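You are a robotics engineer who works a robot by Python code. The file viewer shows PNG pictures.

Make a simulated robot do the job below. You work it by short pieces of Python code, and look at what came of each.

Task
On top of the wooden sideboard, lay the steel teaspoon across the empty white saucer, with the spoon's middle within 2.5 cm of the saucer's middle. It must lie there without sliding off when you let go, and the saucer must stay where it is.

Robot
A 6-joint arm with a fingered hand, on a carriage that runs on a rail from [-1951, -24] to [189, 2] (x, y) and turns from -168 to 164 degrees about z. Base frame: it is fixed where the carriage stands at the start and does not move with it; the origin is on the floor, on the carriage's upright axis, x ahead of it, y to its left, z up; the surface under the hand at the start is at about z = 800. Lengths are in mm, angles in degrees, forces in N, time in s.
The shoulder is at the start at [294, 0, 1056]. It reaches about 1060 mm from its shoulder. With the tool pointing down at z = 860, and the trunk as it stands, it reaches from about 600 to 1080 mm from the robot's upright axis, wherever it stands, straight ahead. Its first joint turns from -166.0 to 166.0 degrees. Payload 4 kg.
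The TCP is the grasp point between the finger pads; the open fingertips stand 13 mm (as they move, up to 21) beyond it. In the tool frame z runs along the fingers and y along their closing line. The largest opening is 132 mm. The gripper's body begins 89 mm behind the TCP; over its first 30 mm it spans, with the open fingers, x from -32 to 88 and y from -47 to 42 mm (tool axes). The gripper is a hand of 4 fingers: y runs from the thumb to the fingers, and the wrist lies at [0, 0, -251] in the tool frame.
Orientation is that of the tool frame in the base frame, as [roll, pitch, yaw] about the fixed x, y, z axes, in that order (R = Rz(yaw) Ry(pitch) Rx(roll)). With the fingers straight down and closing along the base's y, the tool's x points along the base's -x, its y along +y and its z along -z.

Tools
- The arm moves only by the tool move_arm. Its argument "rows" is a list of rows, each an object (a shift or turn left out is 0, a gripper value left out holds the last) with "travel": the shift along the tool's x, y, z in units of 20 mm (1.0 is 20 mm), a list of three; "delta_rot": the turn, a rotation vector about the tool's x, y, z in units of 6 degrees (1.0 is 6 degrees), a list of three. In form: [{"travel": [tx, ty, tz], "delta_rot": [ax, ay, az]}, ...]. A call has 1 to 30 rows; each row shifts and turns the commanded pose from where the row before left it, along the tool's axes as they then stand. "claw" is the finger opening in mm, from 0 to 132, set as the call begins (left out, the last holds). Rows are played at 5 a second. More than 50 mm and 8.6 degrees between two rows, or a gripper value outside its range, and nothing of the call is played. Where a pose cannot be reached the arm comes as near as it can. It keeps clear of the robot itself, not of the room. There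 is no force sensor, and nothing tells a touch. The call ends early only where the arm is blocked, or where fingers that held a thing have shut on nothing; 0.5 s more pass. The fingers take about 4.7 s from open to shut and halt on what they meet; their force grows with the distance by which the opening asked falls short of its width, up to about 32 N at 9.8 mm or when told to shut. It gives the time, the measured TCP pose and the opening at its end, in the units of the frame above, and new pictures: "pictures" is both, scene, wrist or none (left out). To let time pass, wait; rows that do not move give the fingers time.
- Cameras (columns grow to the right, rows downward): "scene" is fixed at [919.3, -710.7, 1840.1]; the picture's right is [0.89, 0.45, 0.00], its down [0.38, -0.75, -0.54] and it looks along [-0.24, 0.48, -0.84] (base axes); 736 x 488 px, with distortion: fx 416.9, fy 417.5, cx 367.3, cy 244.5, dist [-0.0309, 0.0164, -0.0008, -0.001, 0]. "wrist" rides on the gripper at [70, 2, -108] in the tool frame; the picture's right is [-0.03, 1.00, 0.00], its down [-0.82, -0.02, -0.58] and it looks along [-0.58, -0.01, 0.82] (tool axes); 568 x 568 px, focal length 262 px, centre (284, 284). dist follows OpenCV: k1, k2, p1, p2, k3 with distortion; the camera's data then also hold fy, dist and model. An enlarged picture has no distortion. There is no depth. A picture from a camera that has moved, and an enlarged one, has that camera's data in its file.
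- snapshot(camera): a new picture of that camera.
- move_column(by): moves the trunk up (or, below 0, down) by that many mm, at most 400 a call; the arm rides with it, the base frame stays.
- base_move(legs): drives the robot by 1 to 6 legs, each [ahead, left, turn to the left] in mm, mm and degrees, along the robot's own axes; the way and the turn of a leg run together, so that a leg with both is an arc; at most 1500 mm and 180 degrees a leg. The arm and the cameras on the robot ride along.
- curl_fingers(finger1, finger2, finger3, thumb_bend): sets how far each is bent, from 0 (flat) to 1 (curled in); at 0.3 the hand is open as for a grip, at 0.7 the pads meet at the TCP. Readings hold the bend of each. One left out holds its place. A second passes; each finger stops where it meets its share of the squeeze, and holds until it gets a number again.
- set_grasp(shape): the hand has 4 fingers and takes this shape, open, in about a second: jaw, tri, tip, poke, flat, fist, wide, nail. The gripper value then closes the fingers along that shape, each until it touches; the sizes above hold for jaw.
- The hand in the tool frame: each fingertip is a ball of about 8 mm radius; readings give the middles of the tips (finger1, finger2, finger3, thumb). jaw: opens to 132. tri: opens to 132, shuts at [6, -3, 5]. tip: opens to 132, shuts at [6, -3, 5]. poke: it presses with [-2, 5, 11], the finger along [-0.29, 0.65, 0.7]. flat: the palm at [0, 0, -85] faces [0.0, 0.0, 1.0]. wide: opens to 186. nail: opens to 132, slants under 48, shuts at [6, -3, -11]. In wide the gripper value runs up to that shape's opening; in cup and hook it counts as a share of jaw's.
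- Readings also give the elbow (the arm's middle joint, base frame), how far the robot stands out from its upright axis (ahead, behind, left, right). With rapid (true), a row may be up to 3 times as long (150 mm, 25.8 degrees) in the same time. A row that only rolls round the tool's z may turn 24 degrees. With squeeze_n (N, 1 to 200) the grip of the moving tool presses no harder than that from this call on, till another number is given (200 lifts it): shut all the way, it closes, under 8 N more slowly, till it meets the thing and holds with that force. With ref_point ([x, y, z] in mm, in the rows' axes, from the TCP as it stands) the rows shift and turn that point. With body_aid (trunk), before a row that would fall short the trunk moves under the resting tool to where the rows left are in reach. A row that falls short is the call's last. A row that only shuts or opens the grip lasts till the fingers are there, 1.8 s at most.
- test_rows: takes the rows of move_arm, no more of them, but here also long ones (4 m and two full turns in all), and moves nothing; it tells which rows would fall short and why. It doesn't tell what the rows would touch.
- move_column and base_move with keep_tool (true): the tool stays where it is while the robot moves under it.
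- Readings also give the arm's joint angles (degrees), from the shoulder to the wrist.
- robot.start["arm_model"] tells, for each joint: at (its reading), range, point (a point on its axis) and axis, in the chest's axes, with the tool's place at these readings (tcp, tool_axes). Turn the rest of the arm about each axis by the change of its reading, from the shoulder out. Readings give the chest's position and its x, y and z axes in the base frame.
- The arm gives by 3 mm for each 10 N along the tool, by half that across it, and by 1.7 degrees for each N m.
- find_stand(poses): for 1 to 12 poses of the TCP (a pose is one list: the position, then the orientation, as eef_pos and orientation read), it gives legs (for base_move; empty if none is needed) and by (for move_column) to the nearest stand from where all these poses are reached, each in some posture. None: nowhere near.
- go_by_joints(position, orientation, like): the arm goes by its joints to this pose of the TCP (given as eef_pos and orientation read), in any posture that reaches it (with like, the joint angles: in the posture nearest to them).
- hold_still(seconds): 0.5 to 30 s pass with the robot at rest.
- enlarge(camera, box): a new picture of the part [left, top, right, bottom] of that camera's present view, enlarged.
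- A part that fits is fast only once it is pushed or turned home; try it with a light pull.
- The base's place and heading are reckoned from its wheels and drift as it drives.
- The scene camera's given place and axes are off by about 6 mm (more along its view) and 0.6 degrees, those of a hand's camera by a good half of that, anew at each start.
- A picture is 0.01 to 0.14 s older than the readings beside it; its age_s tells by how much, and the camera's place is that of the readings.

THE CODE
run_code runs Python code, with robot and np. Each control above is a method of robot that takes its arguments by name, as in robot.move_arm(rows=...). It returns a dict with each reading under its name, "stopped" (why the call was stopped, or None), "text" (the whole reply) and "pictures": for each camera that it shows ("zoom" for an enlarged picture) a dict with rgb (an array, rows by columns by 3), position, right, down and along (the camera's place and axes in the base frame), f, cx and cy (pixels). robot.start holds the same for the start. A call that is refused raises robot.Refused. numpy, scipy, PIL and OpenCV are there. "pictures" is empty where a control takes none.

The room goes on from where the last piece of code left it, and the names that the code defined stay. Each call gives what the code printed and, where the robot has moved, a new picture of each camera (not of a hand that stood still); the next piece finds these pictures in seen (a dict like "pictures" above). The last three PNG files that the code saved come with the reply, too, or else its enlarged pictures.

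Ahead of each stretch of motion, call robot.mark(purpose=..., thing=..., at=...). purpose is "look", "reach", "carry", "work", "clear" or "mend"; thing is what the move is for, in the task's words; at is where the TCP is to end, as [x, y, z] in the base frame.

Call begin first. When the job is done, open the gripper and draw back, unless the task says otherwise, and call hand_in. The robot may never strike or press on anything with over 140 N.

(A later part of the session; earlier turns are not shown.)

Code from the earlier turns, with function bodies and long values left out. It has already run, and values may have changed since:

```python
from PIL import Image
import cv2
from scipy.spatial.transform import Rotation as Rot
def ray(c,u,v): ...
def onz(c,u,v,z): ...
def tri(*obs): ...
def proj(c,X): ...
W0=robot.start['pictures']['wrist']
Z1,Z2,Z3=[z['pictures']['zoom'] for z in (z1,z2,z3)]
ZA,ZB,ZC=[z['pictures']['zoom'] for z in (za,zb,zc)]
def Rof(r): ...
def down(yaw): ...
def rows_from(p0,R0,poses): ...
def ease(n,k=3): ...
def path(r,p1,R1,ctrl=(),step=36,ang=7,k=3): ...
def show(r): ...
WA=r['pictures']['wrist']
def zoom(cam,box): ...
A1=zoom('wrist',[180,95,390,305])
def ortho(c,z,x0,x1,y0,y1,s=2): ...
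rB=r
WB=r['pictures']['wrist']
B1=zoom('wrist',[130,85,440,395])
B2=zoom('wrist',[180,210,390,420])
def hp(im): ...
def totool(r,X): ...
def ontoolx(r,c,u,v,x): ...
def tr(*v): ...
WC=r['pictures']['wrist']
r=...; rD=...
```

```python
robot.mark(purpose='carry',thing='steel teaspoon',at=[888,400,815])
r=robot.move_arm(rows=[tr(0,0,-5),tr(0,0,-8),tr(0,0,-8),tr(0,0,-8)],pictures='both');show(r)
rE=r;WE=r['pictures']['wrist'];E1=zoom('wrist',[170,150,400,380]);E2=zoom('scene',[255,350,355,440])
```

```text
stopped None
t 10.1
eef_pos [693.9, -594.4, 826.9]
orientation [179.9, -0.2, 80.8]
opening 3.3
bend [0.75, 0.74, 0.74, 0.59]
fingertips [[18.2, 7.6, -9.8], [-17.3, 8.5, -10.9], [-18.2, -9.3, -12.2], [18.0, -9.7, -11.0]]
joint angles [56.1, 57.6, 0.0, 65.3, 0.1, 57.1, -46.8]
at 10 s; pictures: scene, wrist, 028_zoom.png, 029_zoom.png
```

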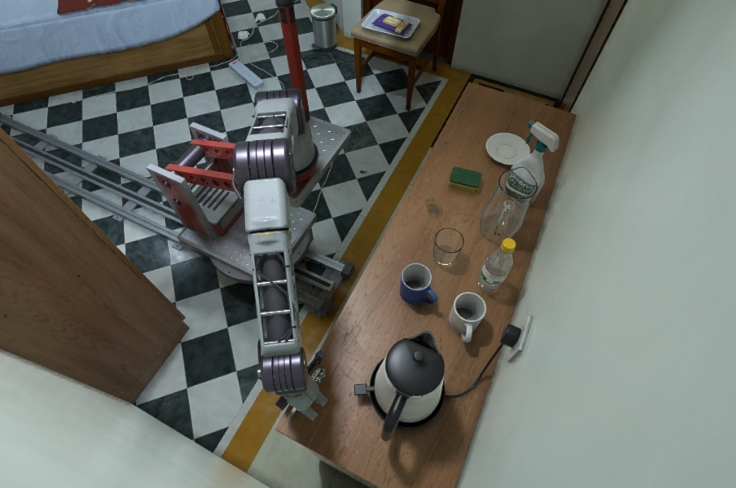

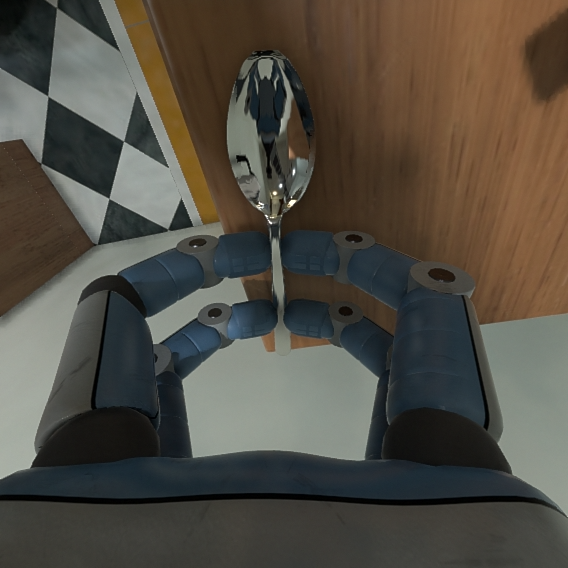

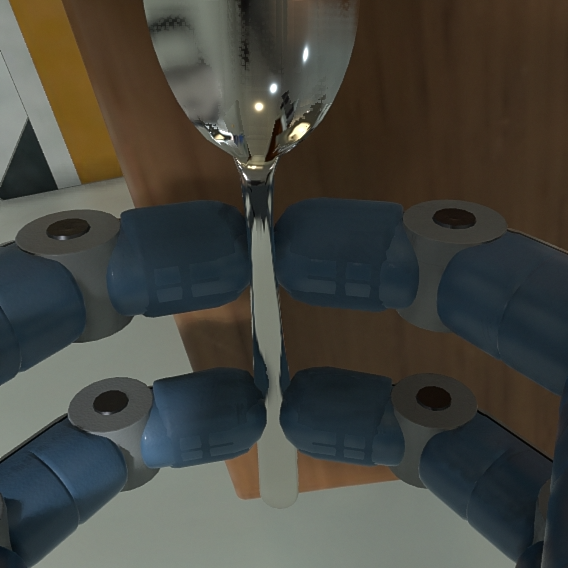

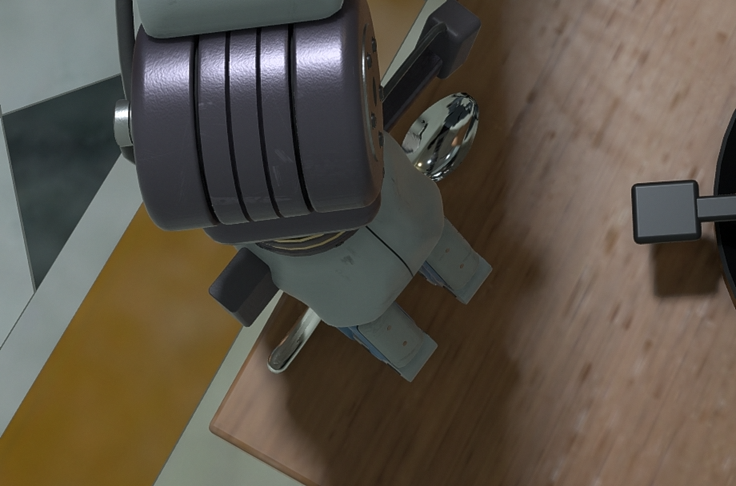

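```python
off=np.array([7,-13,0])
for z in (1000,1030,1060): print(z,'collar',onz(Z2,525,195,z)+off,'ridge',onz(Z2,608,145,z)+off,onz(Z2,497,72,z)+off,'nozzle',onz(Z2,455,78,z)+off)
rows=path(rE,[889,398,895],down(110),ctrl=[[695,-570,990],[690,-100,950],[660,390,970]],step=43,k=4)
print(len(rows))
p=np.array(rE['eef_pos']);R=Rof(rE)
for w in rows:
    p=p+R.apply(np.array(w['travel'])*20);R=R*Rot.from_rotvec(np.array(w['delta_rot'])*6,degrees=True);print(p,end=' ')
print(robot.test_rows(rows=rows[:30])['text'])
```

```text
1000 collar [ 975.   267.3 1000. ] ridge [1005.1  324.2 1000. ] [ 937.8  353.5 1000. ] nozzle [ 918.6  338.4 1000. ]
1030 collar [ 973.3  231.9 1030. ] ridge [1002.3  286.8 1030. ] [ 937.4  315.  1030. ] nozzle [ 918.8  300.5 1030. ]
1060 collar [ 971.6  196.5 1060. ] ridge [ 999.5  249.4 1060. ] [ 937.   276.6 1060. ] nozzle [ 919.1  262.6 1060. ]
30
[ 693.9 -592.9  834.2] [ 694.  -586.4  850.9] [ 694.  -568.8  873.3] [ 693.7 -536.5  895.3] [ 693.4 -497.4  911.5] [ 693.  -456.6  922.9] [ 692.6 -415.1  931.3] [ 692.3 -373.2  937.7] [ 692.2 -331.1  942.6] [ 692.3 -288.8  946.3] [ 692.6 -246.5  949.1] [ 693.2 -204.2  951.2] [ 694.1 -161.9  952.6] [ 695.5 -119.5  953.6] [697.2 -77.2 954. ] [699.6 -34.9 954. ] [702.6   7.4 953.6] [706.4  49.6 952.8] [711.1  91.7 951.5] [717.1 133.6 949.7] [724.5 175.3 947.5] [733.9 216.5 944.5] [745.9 257.  940.7] [761.3 296.2 935.9] [781.5 332.8 929.5] [808.1 364.6 921.1] [839.2 386.  911.1] [865.  395.  902.8] [882.  397.6 897.3] [889. 398. 895.] every row is in reach
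fingertips at the last pose, as now bent (base frame): [[894.0, 417.0, 899.0], [907.0, 384.0, 899.0], [890.0, 378.0, 899.0], [877.0, 411.0, 899.0]]
at 10 s; pictures: scene, wrist
```

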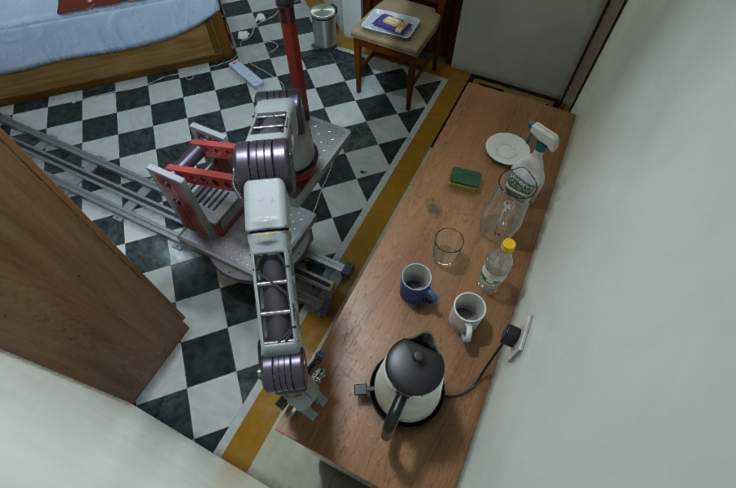

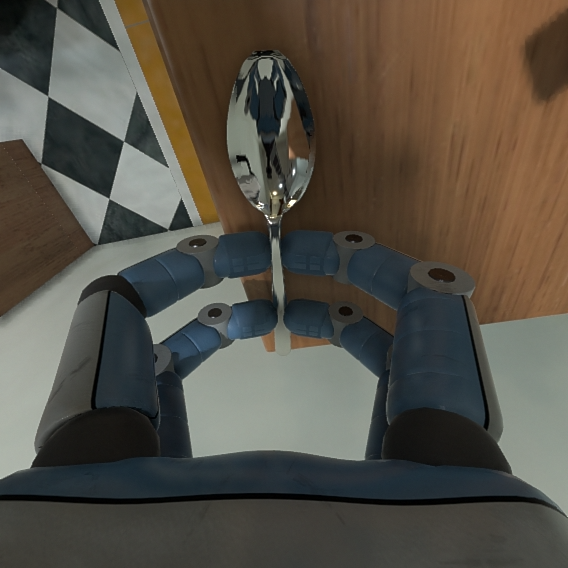

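```python
F1=zoom('scene',[480,115,580,225]);F2=zoom('scene',[490,150,560,225])
Image.fromarray(F1['rgb']).save('f1.png');Image.fromarray(F2['rgb']).save('f2.png')
Image.fromarray(W0['rgb'][270:440,398:568]).resize((680,680),Image.LANCZOS).save('f3.png')
print(onz(W0,530,295,800),onz(W0,515,305,800))
```

```text
[937.8 266.3 800. ] [958.6 252.2 800. ]
at 10 s; pictures: f1.png, f2.png, f3.png
```

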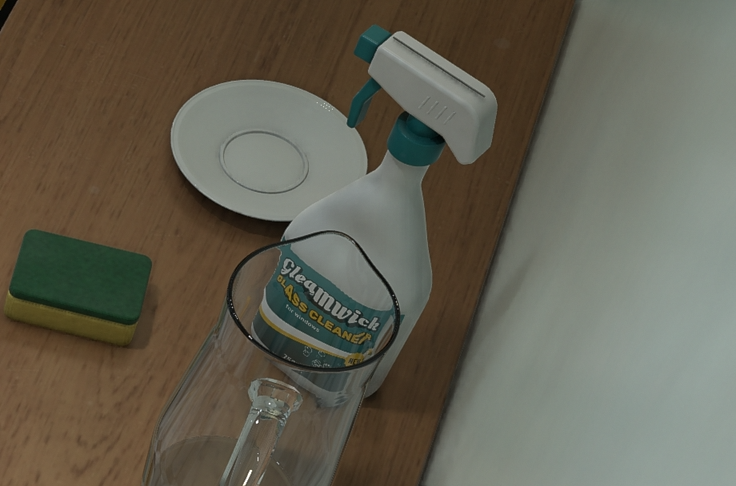

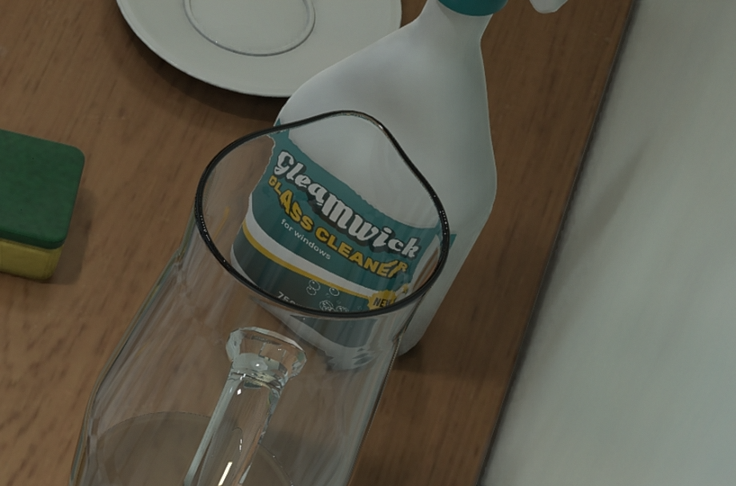

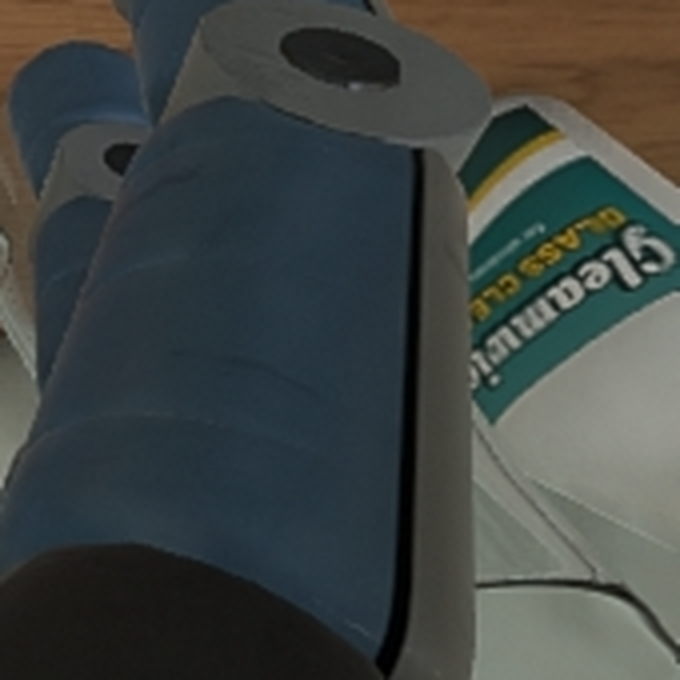

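```python
F2c=dict(F2);F2c['position']=F2['position']+np.array([10,-14,0])
print('G',tri((F2c,284,163),(W0,398+652/4,270+252/4)),'m',tri((F2c,338,214),(W0,398+540/4,270+310/4)))
print('foot',onz(F2c,345,368,800),onz(F2c,402,352,800),onz(F2c,285,322,800))
print('stain',onz(ZA,250,243,800),onz(ZB,266,118,800))
```

```text
G (array([935.9, 240.3, 885.1]), [1.4, 1.4]) m (array([967.6, 222.4, 882.7]), [0.6, 0.6])
foot [1001.1  208.9  800. ] [1023.2  231.1  800. ] [967.  223.5 800. ]
stain [711.3 111.  800. ] [727.2  99.6 800. ]
at 10 s; pictures: none, as the robot has not moved
```

```python
robot.mark(purpose='carry',thing='steel teaspoon',at=[900,406,815])
rows=path(rE,[890,410,895],down(155),ctrl=[[695,-570,990],[690,-100,950],[655,410,970]],step=44,k=4)
print(len(rows))
r=robot.move_arm(rows=rows,pictures='both');show(r)
rF=r;WF=r['pictures']['wrist'];G1=zoom('scene',[450,70,570,190]);G2=zoom('wrist',[150,60,420,330])
```

```text
30
stopped None
t 16.6
eef_pos [895.4, 408.4, 889.1]
orientation [-179.7, -0.1, 154.7]
opening 3.4
bend [0.75, 0.74, 0.74, 0.59]
fingertips [[18.7, 8.2, -11.8], [-17.3, 8.5, -10.9], [-17.4, -9.5, -11.9], [18.0, -9.7, -11.0]]
joint angles [-34.3, 55.3, 0.0, 60.0, -0.1, 65.1, -30.4]
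at 17 s; pictures: scene, wrist, 036_zoom.png, 037_zoom.png
```

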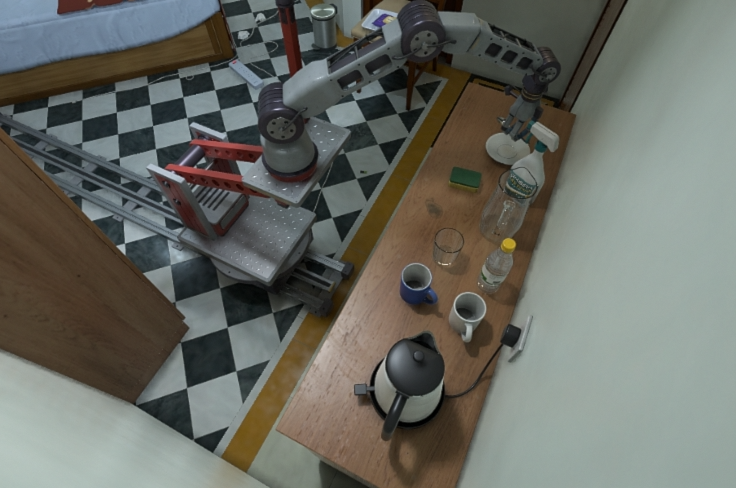

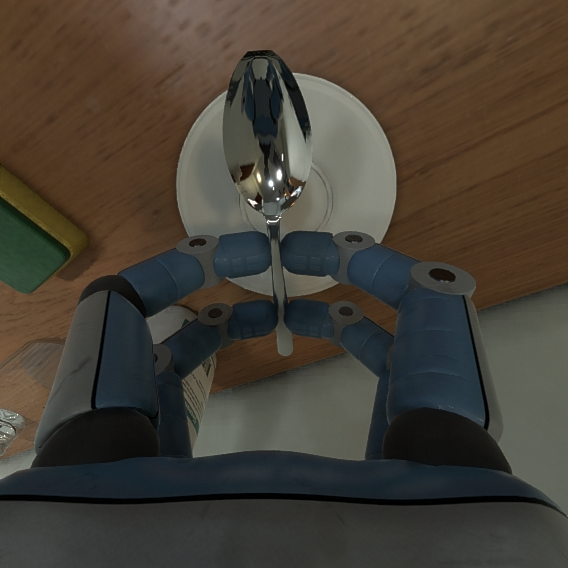

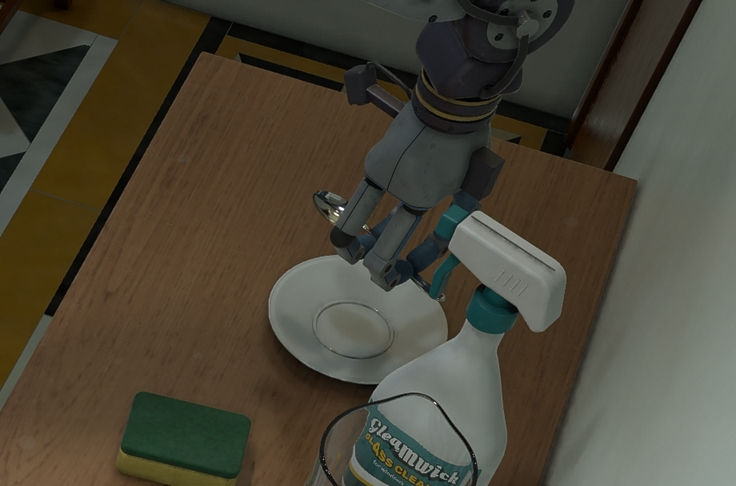

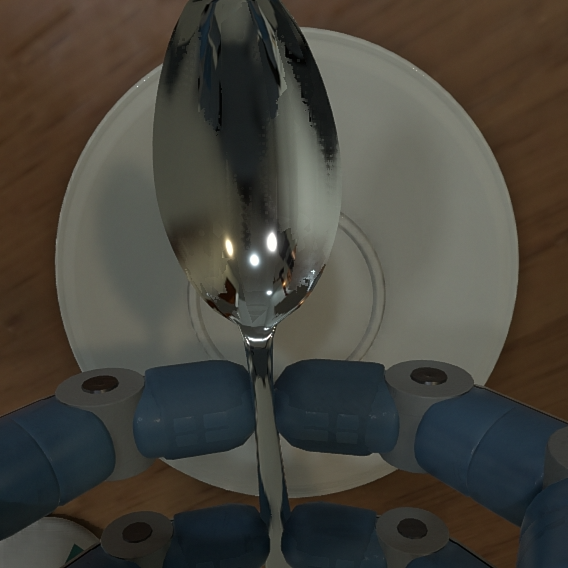

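```python
def circ(c,pts,z):
    P=np.array([onz(c,*p,z)[:2] for p in pts]);A=np.c_[2*P,np.ones(len(P))];s=np.linalg.lstsq(A,(P**2).sum(1),rcond=None)[0]
    R=np.sqrt(s[2]+s[0]**2+s[1]**2);return s[:2],round(R,1),round(np.std(np.linalg.norm(P-s[:2],axis=1)),2)
rimW=[(55,260),(519,255),(310,28),(417,67),(290,498),(83,151),(150,72),(490,375),(75,360),(385,477),(190,478)]
ringW=[(385,290),(189,292),(343,213),(362,357),(210,355)]
rimS=[(224,192),(466,228),(320,123),(350,296),(245,147),(420,153),(260,258)]
ringS=[(285,217),(394,230),(333,184),(345,262)]
for z in (805,810,815,820,825): print(z,circ(G2,rimW,z),circ(Z2,rimS,z),'ring',circ(G2,ringW,z),circ(Z2,ringS,z))
print('spoon', tri((WF,260,51),(G1,317,192)),tri((WF,286,356),(G1,444,300)))
for nm,rr,c,tp,en in (('D',rD,rD['pictures']['wrist'],(267,51),(283,359)),('F',rF,WF,(260,51),(286,356))):
    z=rr['eef_pos'][2];print(nm,totool(rr,onz(c,*tp,z+11)),totool(rr,onz(c,*en,z+4)),totool(rr,onz(c,*en,z+2)))
```

```text
805 (array([896.2, 409.6]), np.float64(81.2), np.float64(0.41)) (array([878.3, 447. ]), np.float64(76.9), np.float64(0.65)) ring (array([891.4, 412.3]), np.float64(34.4), np.float64(0.05)) (array([879.5, 432.1]), np.float64(34.4), np.float64(0.11))
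810 (array([894.6, 410.4]), np.float64(79.0), np.float64(0.4)) (array([878.5, 441.4]), np.float64(76.6), np.float64(0.65)) ring (array([889.9, 413. ]), np.float64(33.5), np.float64(0.04)) (array([879.7, 426.6]), np.float64(34.3), np.float64(0.11))
815 (array([892.9, 411.2]), np.float64(76.9), np.float64(0.39)) (array([878.7, 435.8]), np.float64(76.2), np.float64(0.64)) ring (array([888.4, 413.7]), np.float64(32.6), np.float64(0.04)) (array([879.9, 421.1]), np.float64(34.1), np.float64(0.11))
820 (array([891.3, 412. ]), np.float64(74.8), np.float64(0.38)) (array([878.9, 430.2]), np.float64(75.8), np.float64(0.64)) ring (array([886.9, 414.5]), np.float64(31.7), np.float64(0.04)) (array([880.1, 415.6]), np.float64(33.9), np.float64(0.11))
825 (array([889.7, 412.8]), np.float64(72.7), np.float64(0.37)) (array([879.1, 424.6]), np.float64(75.4), np.float64(0.64)) ring (array([885.4, 415.2]), np.float64(30.8), np.float64(0.04)) (array([880.3, 410.1]), np.float64(33.8), np.float64(0.11))
spoon (array([818.3, 439.2, 920.6]), [5.5, 5.5]) (array([937.7, 388.5, 901.8]), [0.5, 0.5])
D [ 80.6  -3.2 -10.9] [-59.7  -2.6  -4.1] [-62.2  -2.7  -2.1]
F [ 80.2  -4.3 -10.8] [-57.9   0.2  -4.1] [-60.3   0.2  -2.1]
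at 17 s; pictures: none, as the robot has not moved
```

```python
Rp=down(155)*Rot.from_euler('y',-3,degrees=True)
r=robot.move_arm(rows=path(rF,[901,409.8,816],Rp,step=16,k=3),pictures='both');show(r)
rG=r;WG=r['pictures']['wrist'];H1=zoom('scene',[470,108,550,188]);H2=zoom('wrist',[180,240,390,450]);H3=zoom('wrist',[160,10,380,230])
```

```text
stopped None
t 18.7
eef_pos [900.5, 411.5, 816.7]
orientation [180.0, 2.6, 155.4]
opening 3.5
bend [0.74, 0.74, 0.74, 0.6]
fingertips [[18.1, 7.9, -10.5], [-17.3, 8.5, -10.9], [-17.4, -9.5, -11.9], [18.0, -9.7, -11.0]]
joint angles [-34.9, 59.8, 0.0, 62.4, -2.8, 56.5, -28.9]
at 19 s; pictures: scene, wrist, 040_zoom.png, 041_zoom.png, 042_zoom.png
```

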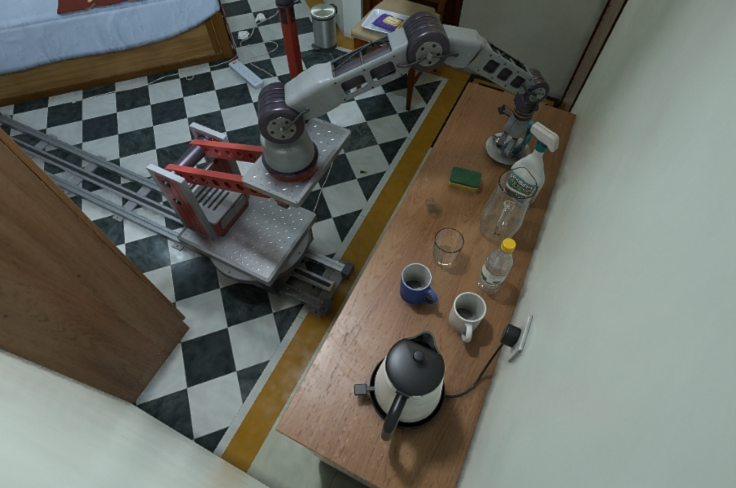

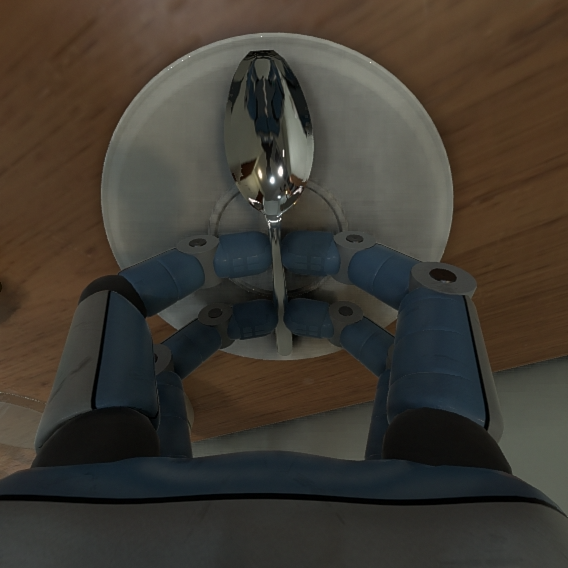

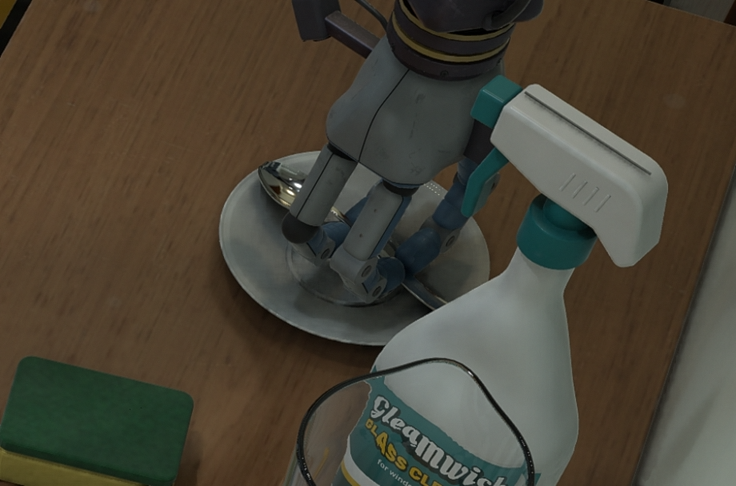

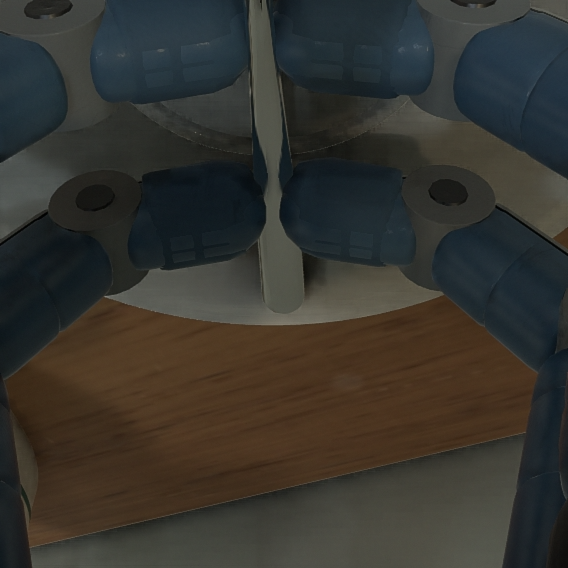

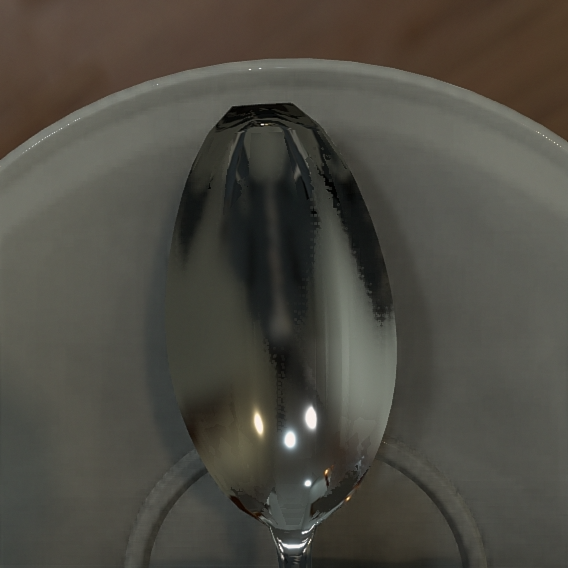

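```python
rimG=[(101,195),(454,195),(275,33),(283,360),(180,59),(375,62),(122,268),(440,258),(158,313),(402,311)]
ringG=[(208,225),(347,225),(237,184),(310,181),(235,285),(325,284)]
for z in (803,806,812,815,818,821): print(z,circ(WG,rimG,z),circ(G2,rimW,z),'ring',circ(WG,ringG,z),circ(G2,ringW,z))
print([np.array(rG['eef_pos'])+Rof(rG).apply(p) for p in ([80,-4,-11],[55,-3,-2.5],[-61,0,-1])])
```

```text
803 (array([899.1, 407.6]), np.float64(86.4), np.float64(0.8)) (array([896.8, 409.2]), np.float64(82.0), np.float64(0.41)) ring (array([892.5, 410.8]), np.float64(35.8), np.float64(0.2)) (array([892., 412.]), np.float64(34.8), np.float64(0.05))
806 (array([897.4, 408.5]), np.float64(84.2), np.float64(0.78)) (array([895.9, 409.7]), np.float64(80.7), np.float64(0.41)) ring (array([891. , 411.6]), np.float64(34.9), np.float64(0.19)) (array([891.1, 412.4]), np.float64(34.2), np.float64(0.05))
812 (array([894.1, 410.3]), np.float64(79.8), np.float64(0.74)) (array([893.9, 410.7]), np.float64(78.2), np.float64(0.39)) ring (array([888. , 413.2]), np.float64(33.0), np.float64(0.18)) (array([889.3, 413.3]), np.float64(33.1), np.float64(0.04))
815 (array([892.4, 411.2]), np.float64(77.6), np.float64(0.72)) (array([892.9, 411.2]), np.float64(76.9), np.float64(0.39)) ring (array([886.5, 414. ]), np.float64(32.1), np.float64(0.18)) (array([888.4, 413.7]), np.float64(32.6), np.float64(0.04))
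818 (array([890.7, 412.1]), np.float64(75.4), np.float64(0.7)) (array([892. , 411.7]), np.float64(75.7), np.float64(0.38)) ring (array([885. , 414.9]), np.float64(31.2), np.float64(0.17)) (array([887.5, 414.2]), np.float64(32.1), np.float64(0.04))
821 (array([889.1, 413. ]), np.float64(73.2), np.float64(0.68)) (array([891. , 412.1]), np.float64(74.4), np.float64(0.37)) ring (array([883.5, 415.7]), np.float64(30.3), np.float64(0.17)) (array([886.6, 414.6]), np.float64(31.5), np.float64(0.04))
[array([825.7, 441.3, 824.1]), array([849.2, 431.7, 816.7]), array([955.9, 386.2, 820.5])]
at 19 s; pictures: none, as the robot has not moved
```

```python
d=Rof(rG).inv().apply([0,0,-5.6])/20
r=robot.move_arm(rows=[{'travel':(d*0.6).tolist(),'delta_rot':[0,-0.09,0]},{'travel':(d*0.4).tolist(),'delta_rot':[0,-0.06,0]}],pictures='both');show(r)
rH=r;I2=zoom('wrist',[180,240,390,450]);I3=zoom('wrist',[160,10,380,230])
```

```text
stopped None
t 19.6
eef_pos [899.8, 410.4, 812.9]
orientation [-179.9, 4.0, 155.3]
opening 3.5
bend [0.75, 0.74, 0.74, 0.6]
fingertips [[18.0, 7.7, -12.0], [-18.1, 8.7, -12.4], [-17.4, -9.5, -11.9], [17.3, -9.4, -11.4]]
joint angles [-35.3, 59.7, 0.0, 63.4, -4.2, 55.2, -27.7]
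at 20 s; pictures: scene, wrist, 045_zoom.png, 046_zoom.png
```

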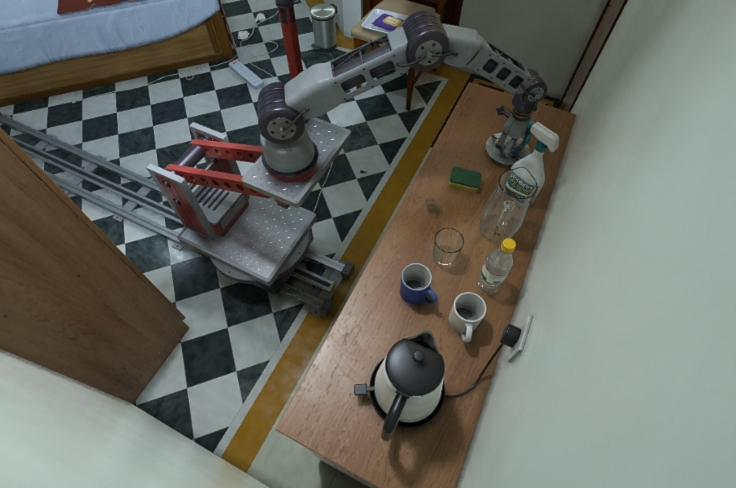

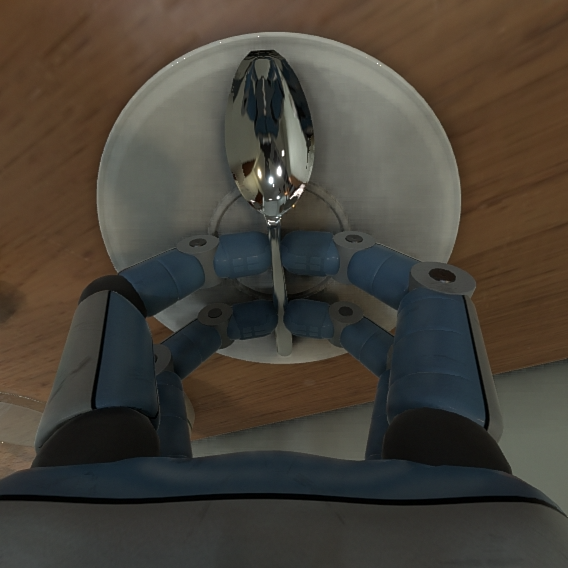

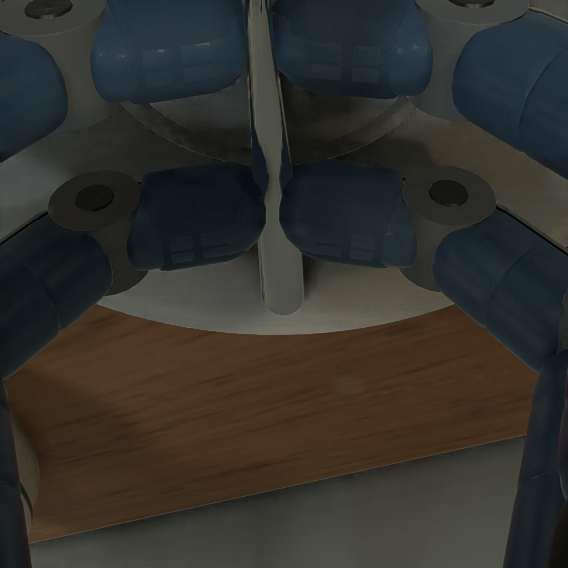

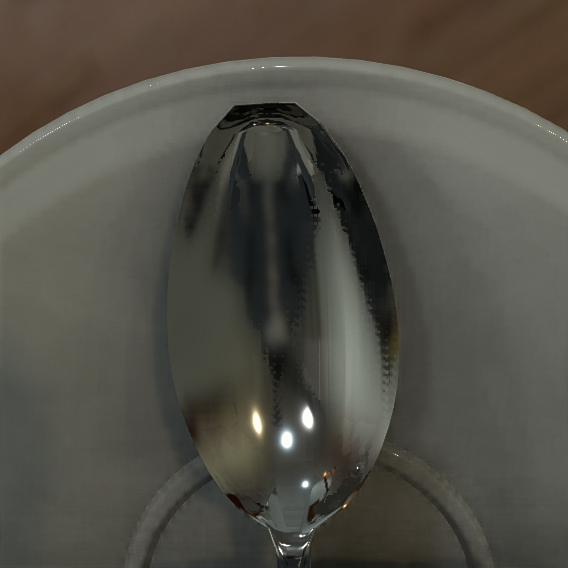

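```python
robot.mark(purpose='clear',thing='steel teaspoon',at=[830,420,950])
r=robot.move_arm(rows=[{}],claw=26,pictures='both');show(r);rI=r
```

```text
stopped None
t 21.2
eef_pos [899.5, 411.2, 811.8]
orientation [-179.8, 3.8, 155.3]
opening 25.3
bend [0.67, 0.67, 0.67, 0.52]
fingertips [[18.1, 21.6, -9.9], [-18.4, 20.7, -10.6], [-17.9, -21.0, -10.6], [18.0, -21.2, -11.2]]
joint angles [-35.3, 59.8, 0.0, 63.4, -4.1, 55.2, -27.7]
at 21 s; pictures: scene, wrist
```

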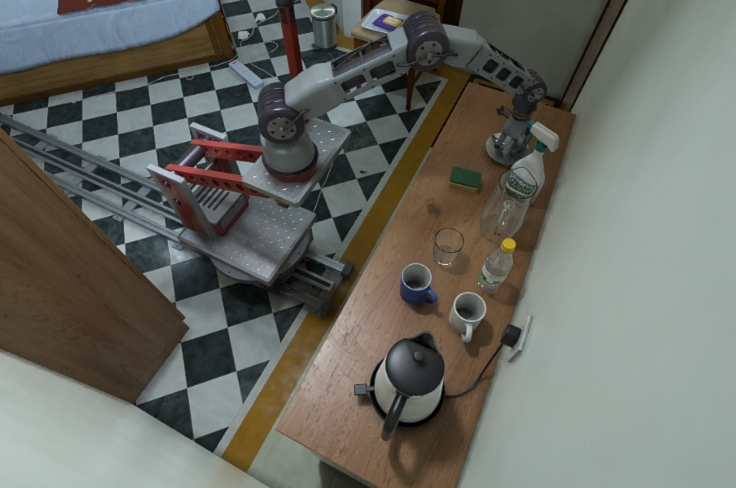

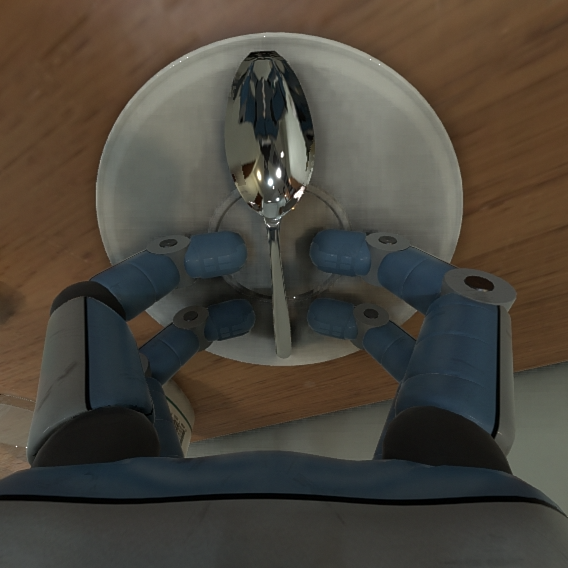

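```python
r=robot.move_arm(rows=path(rI,[815,430,965],down(155),ctrl=[[897,413,910]],step=32,k=3),pictures='both');show(r)
rJ=r;WJ=r['pictures']['wrist'];J1=zoom('scene',[467,110,557,200]);J2=zoom('wrist',[200,140,410,350])
```

```text
stopped None
t 23.4
eef_pos [815.2, 428.7, 964.2]
orientation [179.7, 0.2, 154.9]
opening 25.4
bend [0.67, 0.67, 0.67, 0.52]
fingertips [[18.1, 21.6, -9.9], [-18.4, 20.7, -10.6], [-17.9, -21.0, -10.6], [18.0, -21.2, -11.2]]
joint angles [-39.5, 42.7, 0.0, 72.6, 0.0, 64.3, -25.4]
at 23 s; pictures: scene, wrist, 051_zoom.png, 052_zoom.png
```

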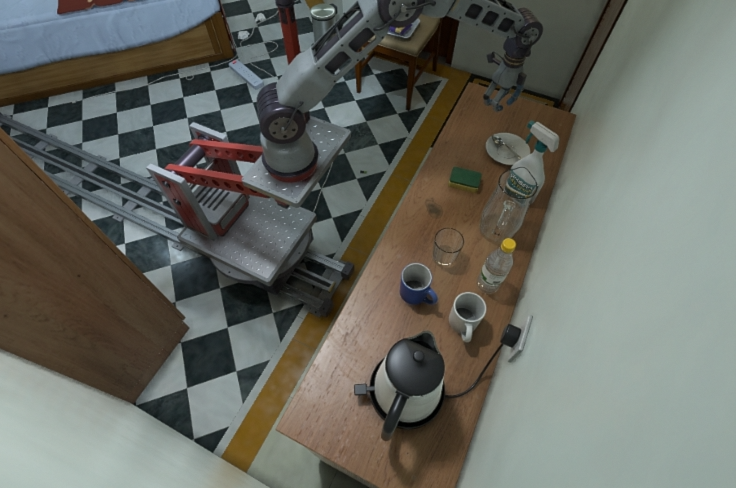

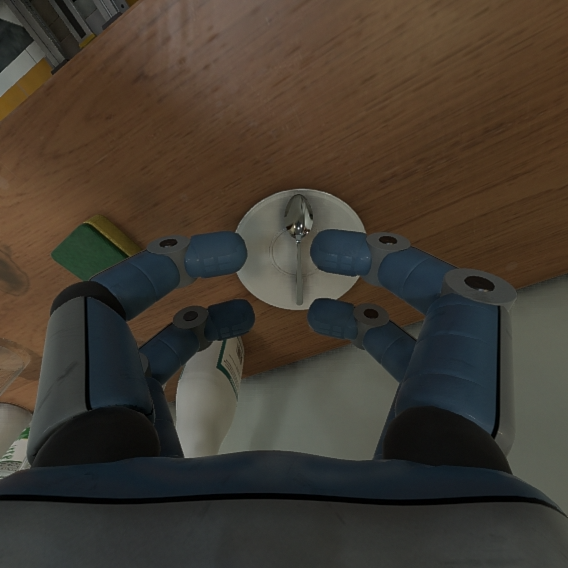

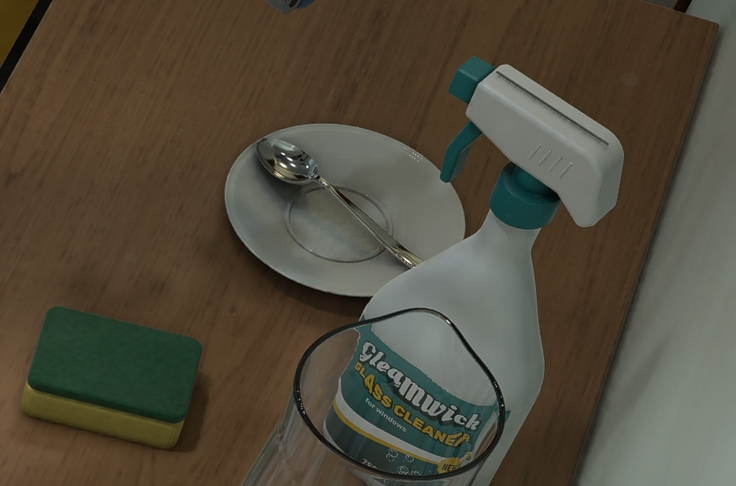

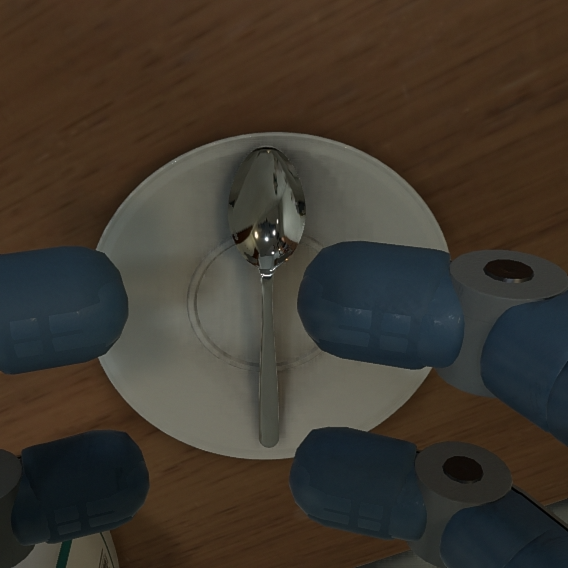

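```python
c=circ(J2,[(270,131),(175,159),(97,246),(448,245),(265,460),(130,404),(400,407),(380,160)],817)
m=(onz(J2,267,147,817)+onz(J2,269,447,817))/2
WI=rI['pictures']['wrist'];m0=(onz(WI,261,52,817)+onz(WI,284,358,817))/2
print(c,m,m0,np.linalg.norm(m[:2]-c[0]))
```

```text
(array([891.6, 413.1]), np.float64(75.7), np.float64(0.48)) [890.3 412.8 817. ] [890.4 411.1 817. ] 1.3322770805597552
at 23 s; pictures: none, as the robot has not moved
```

Request:
hand_in()

```text
Handed in.
```

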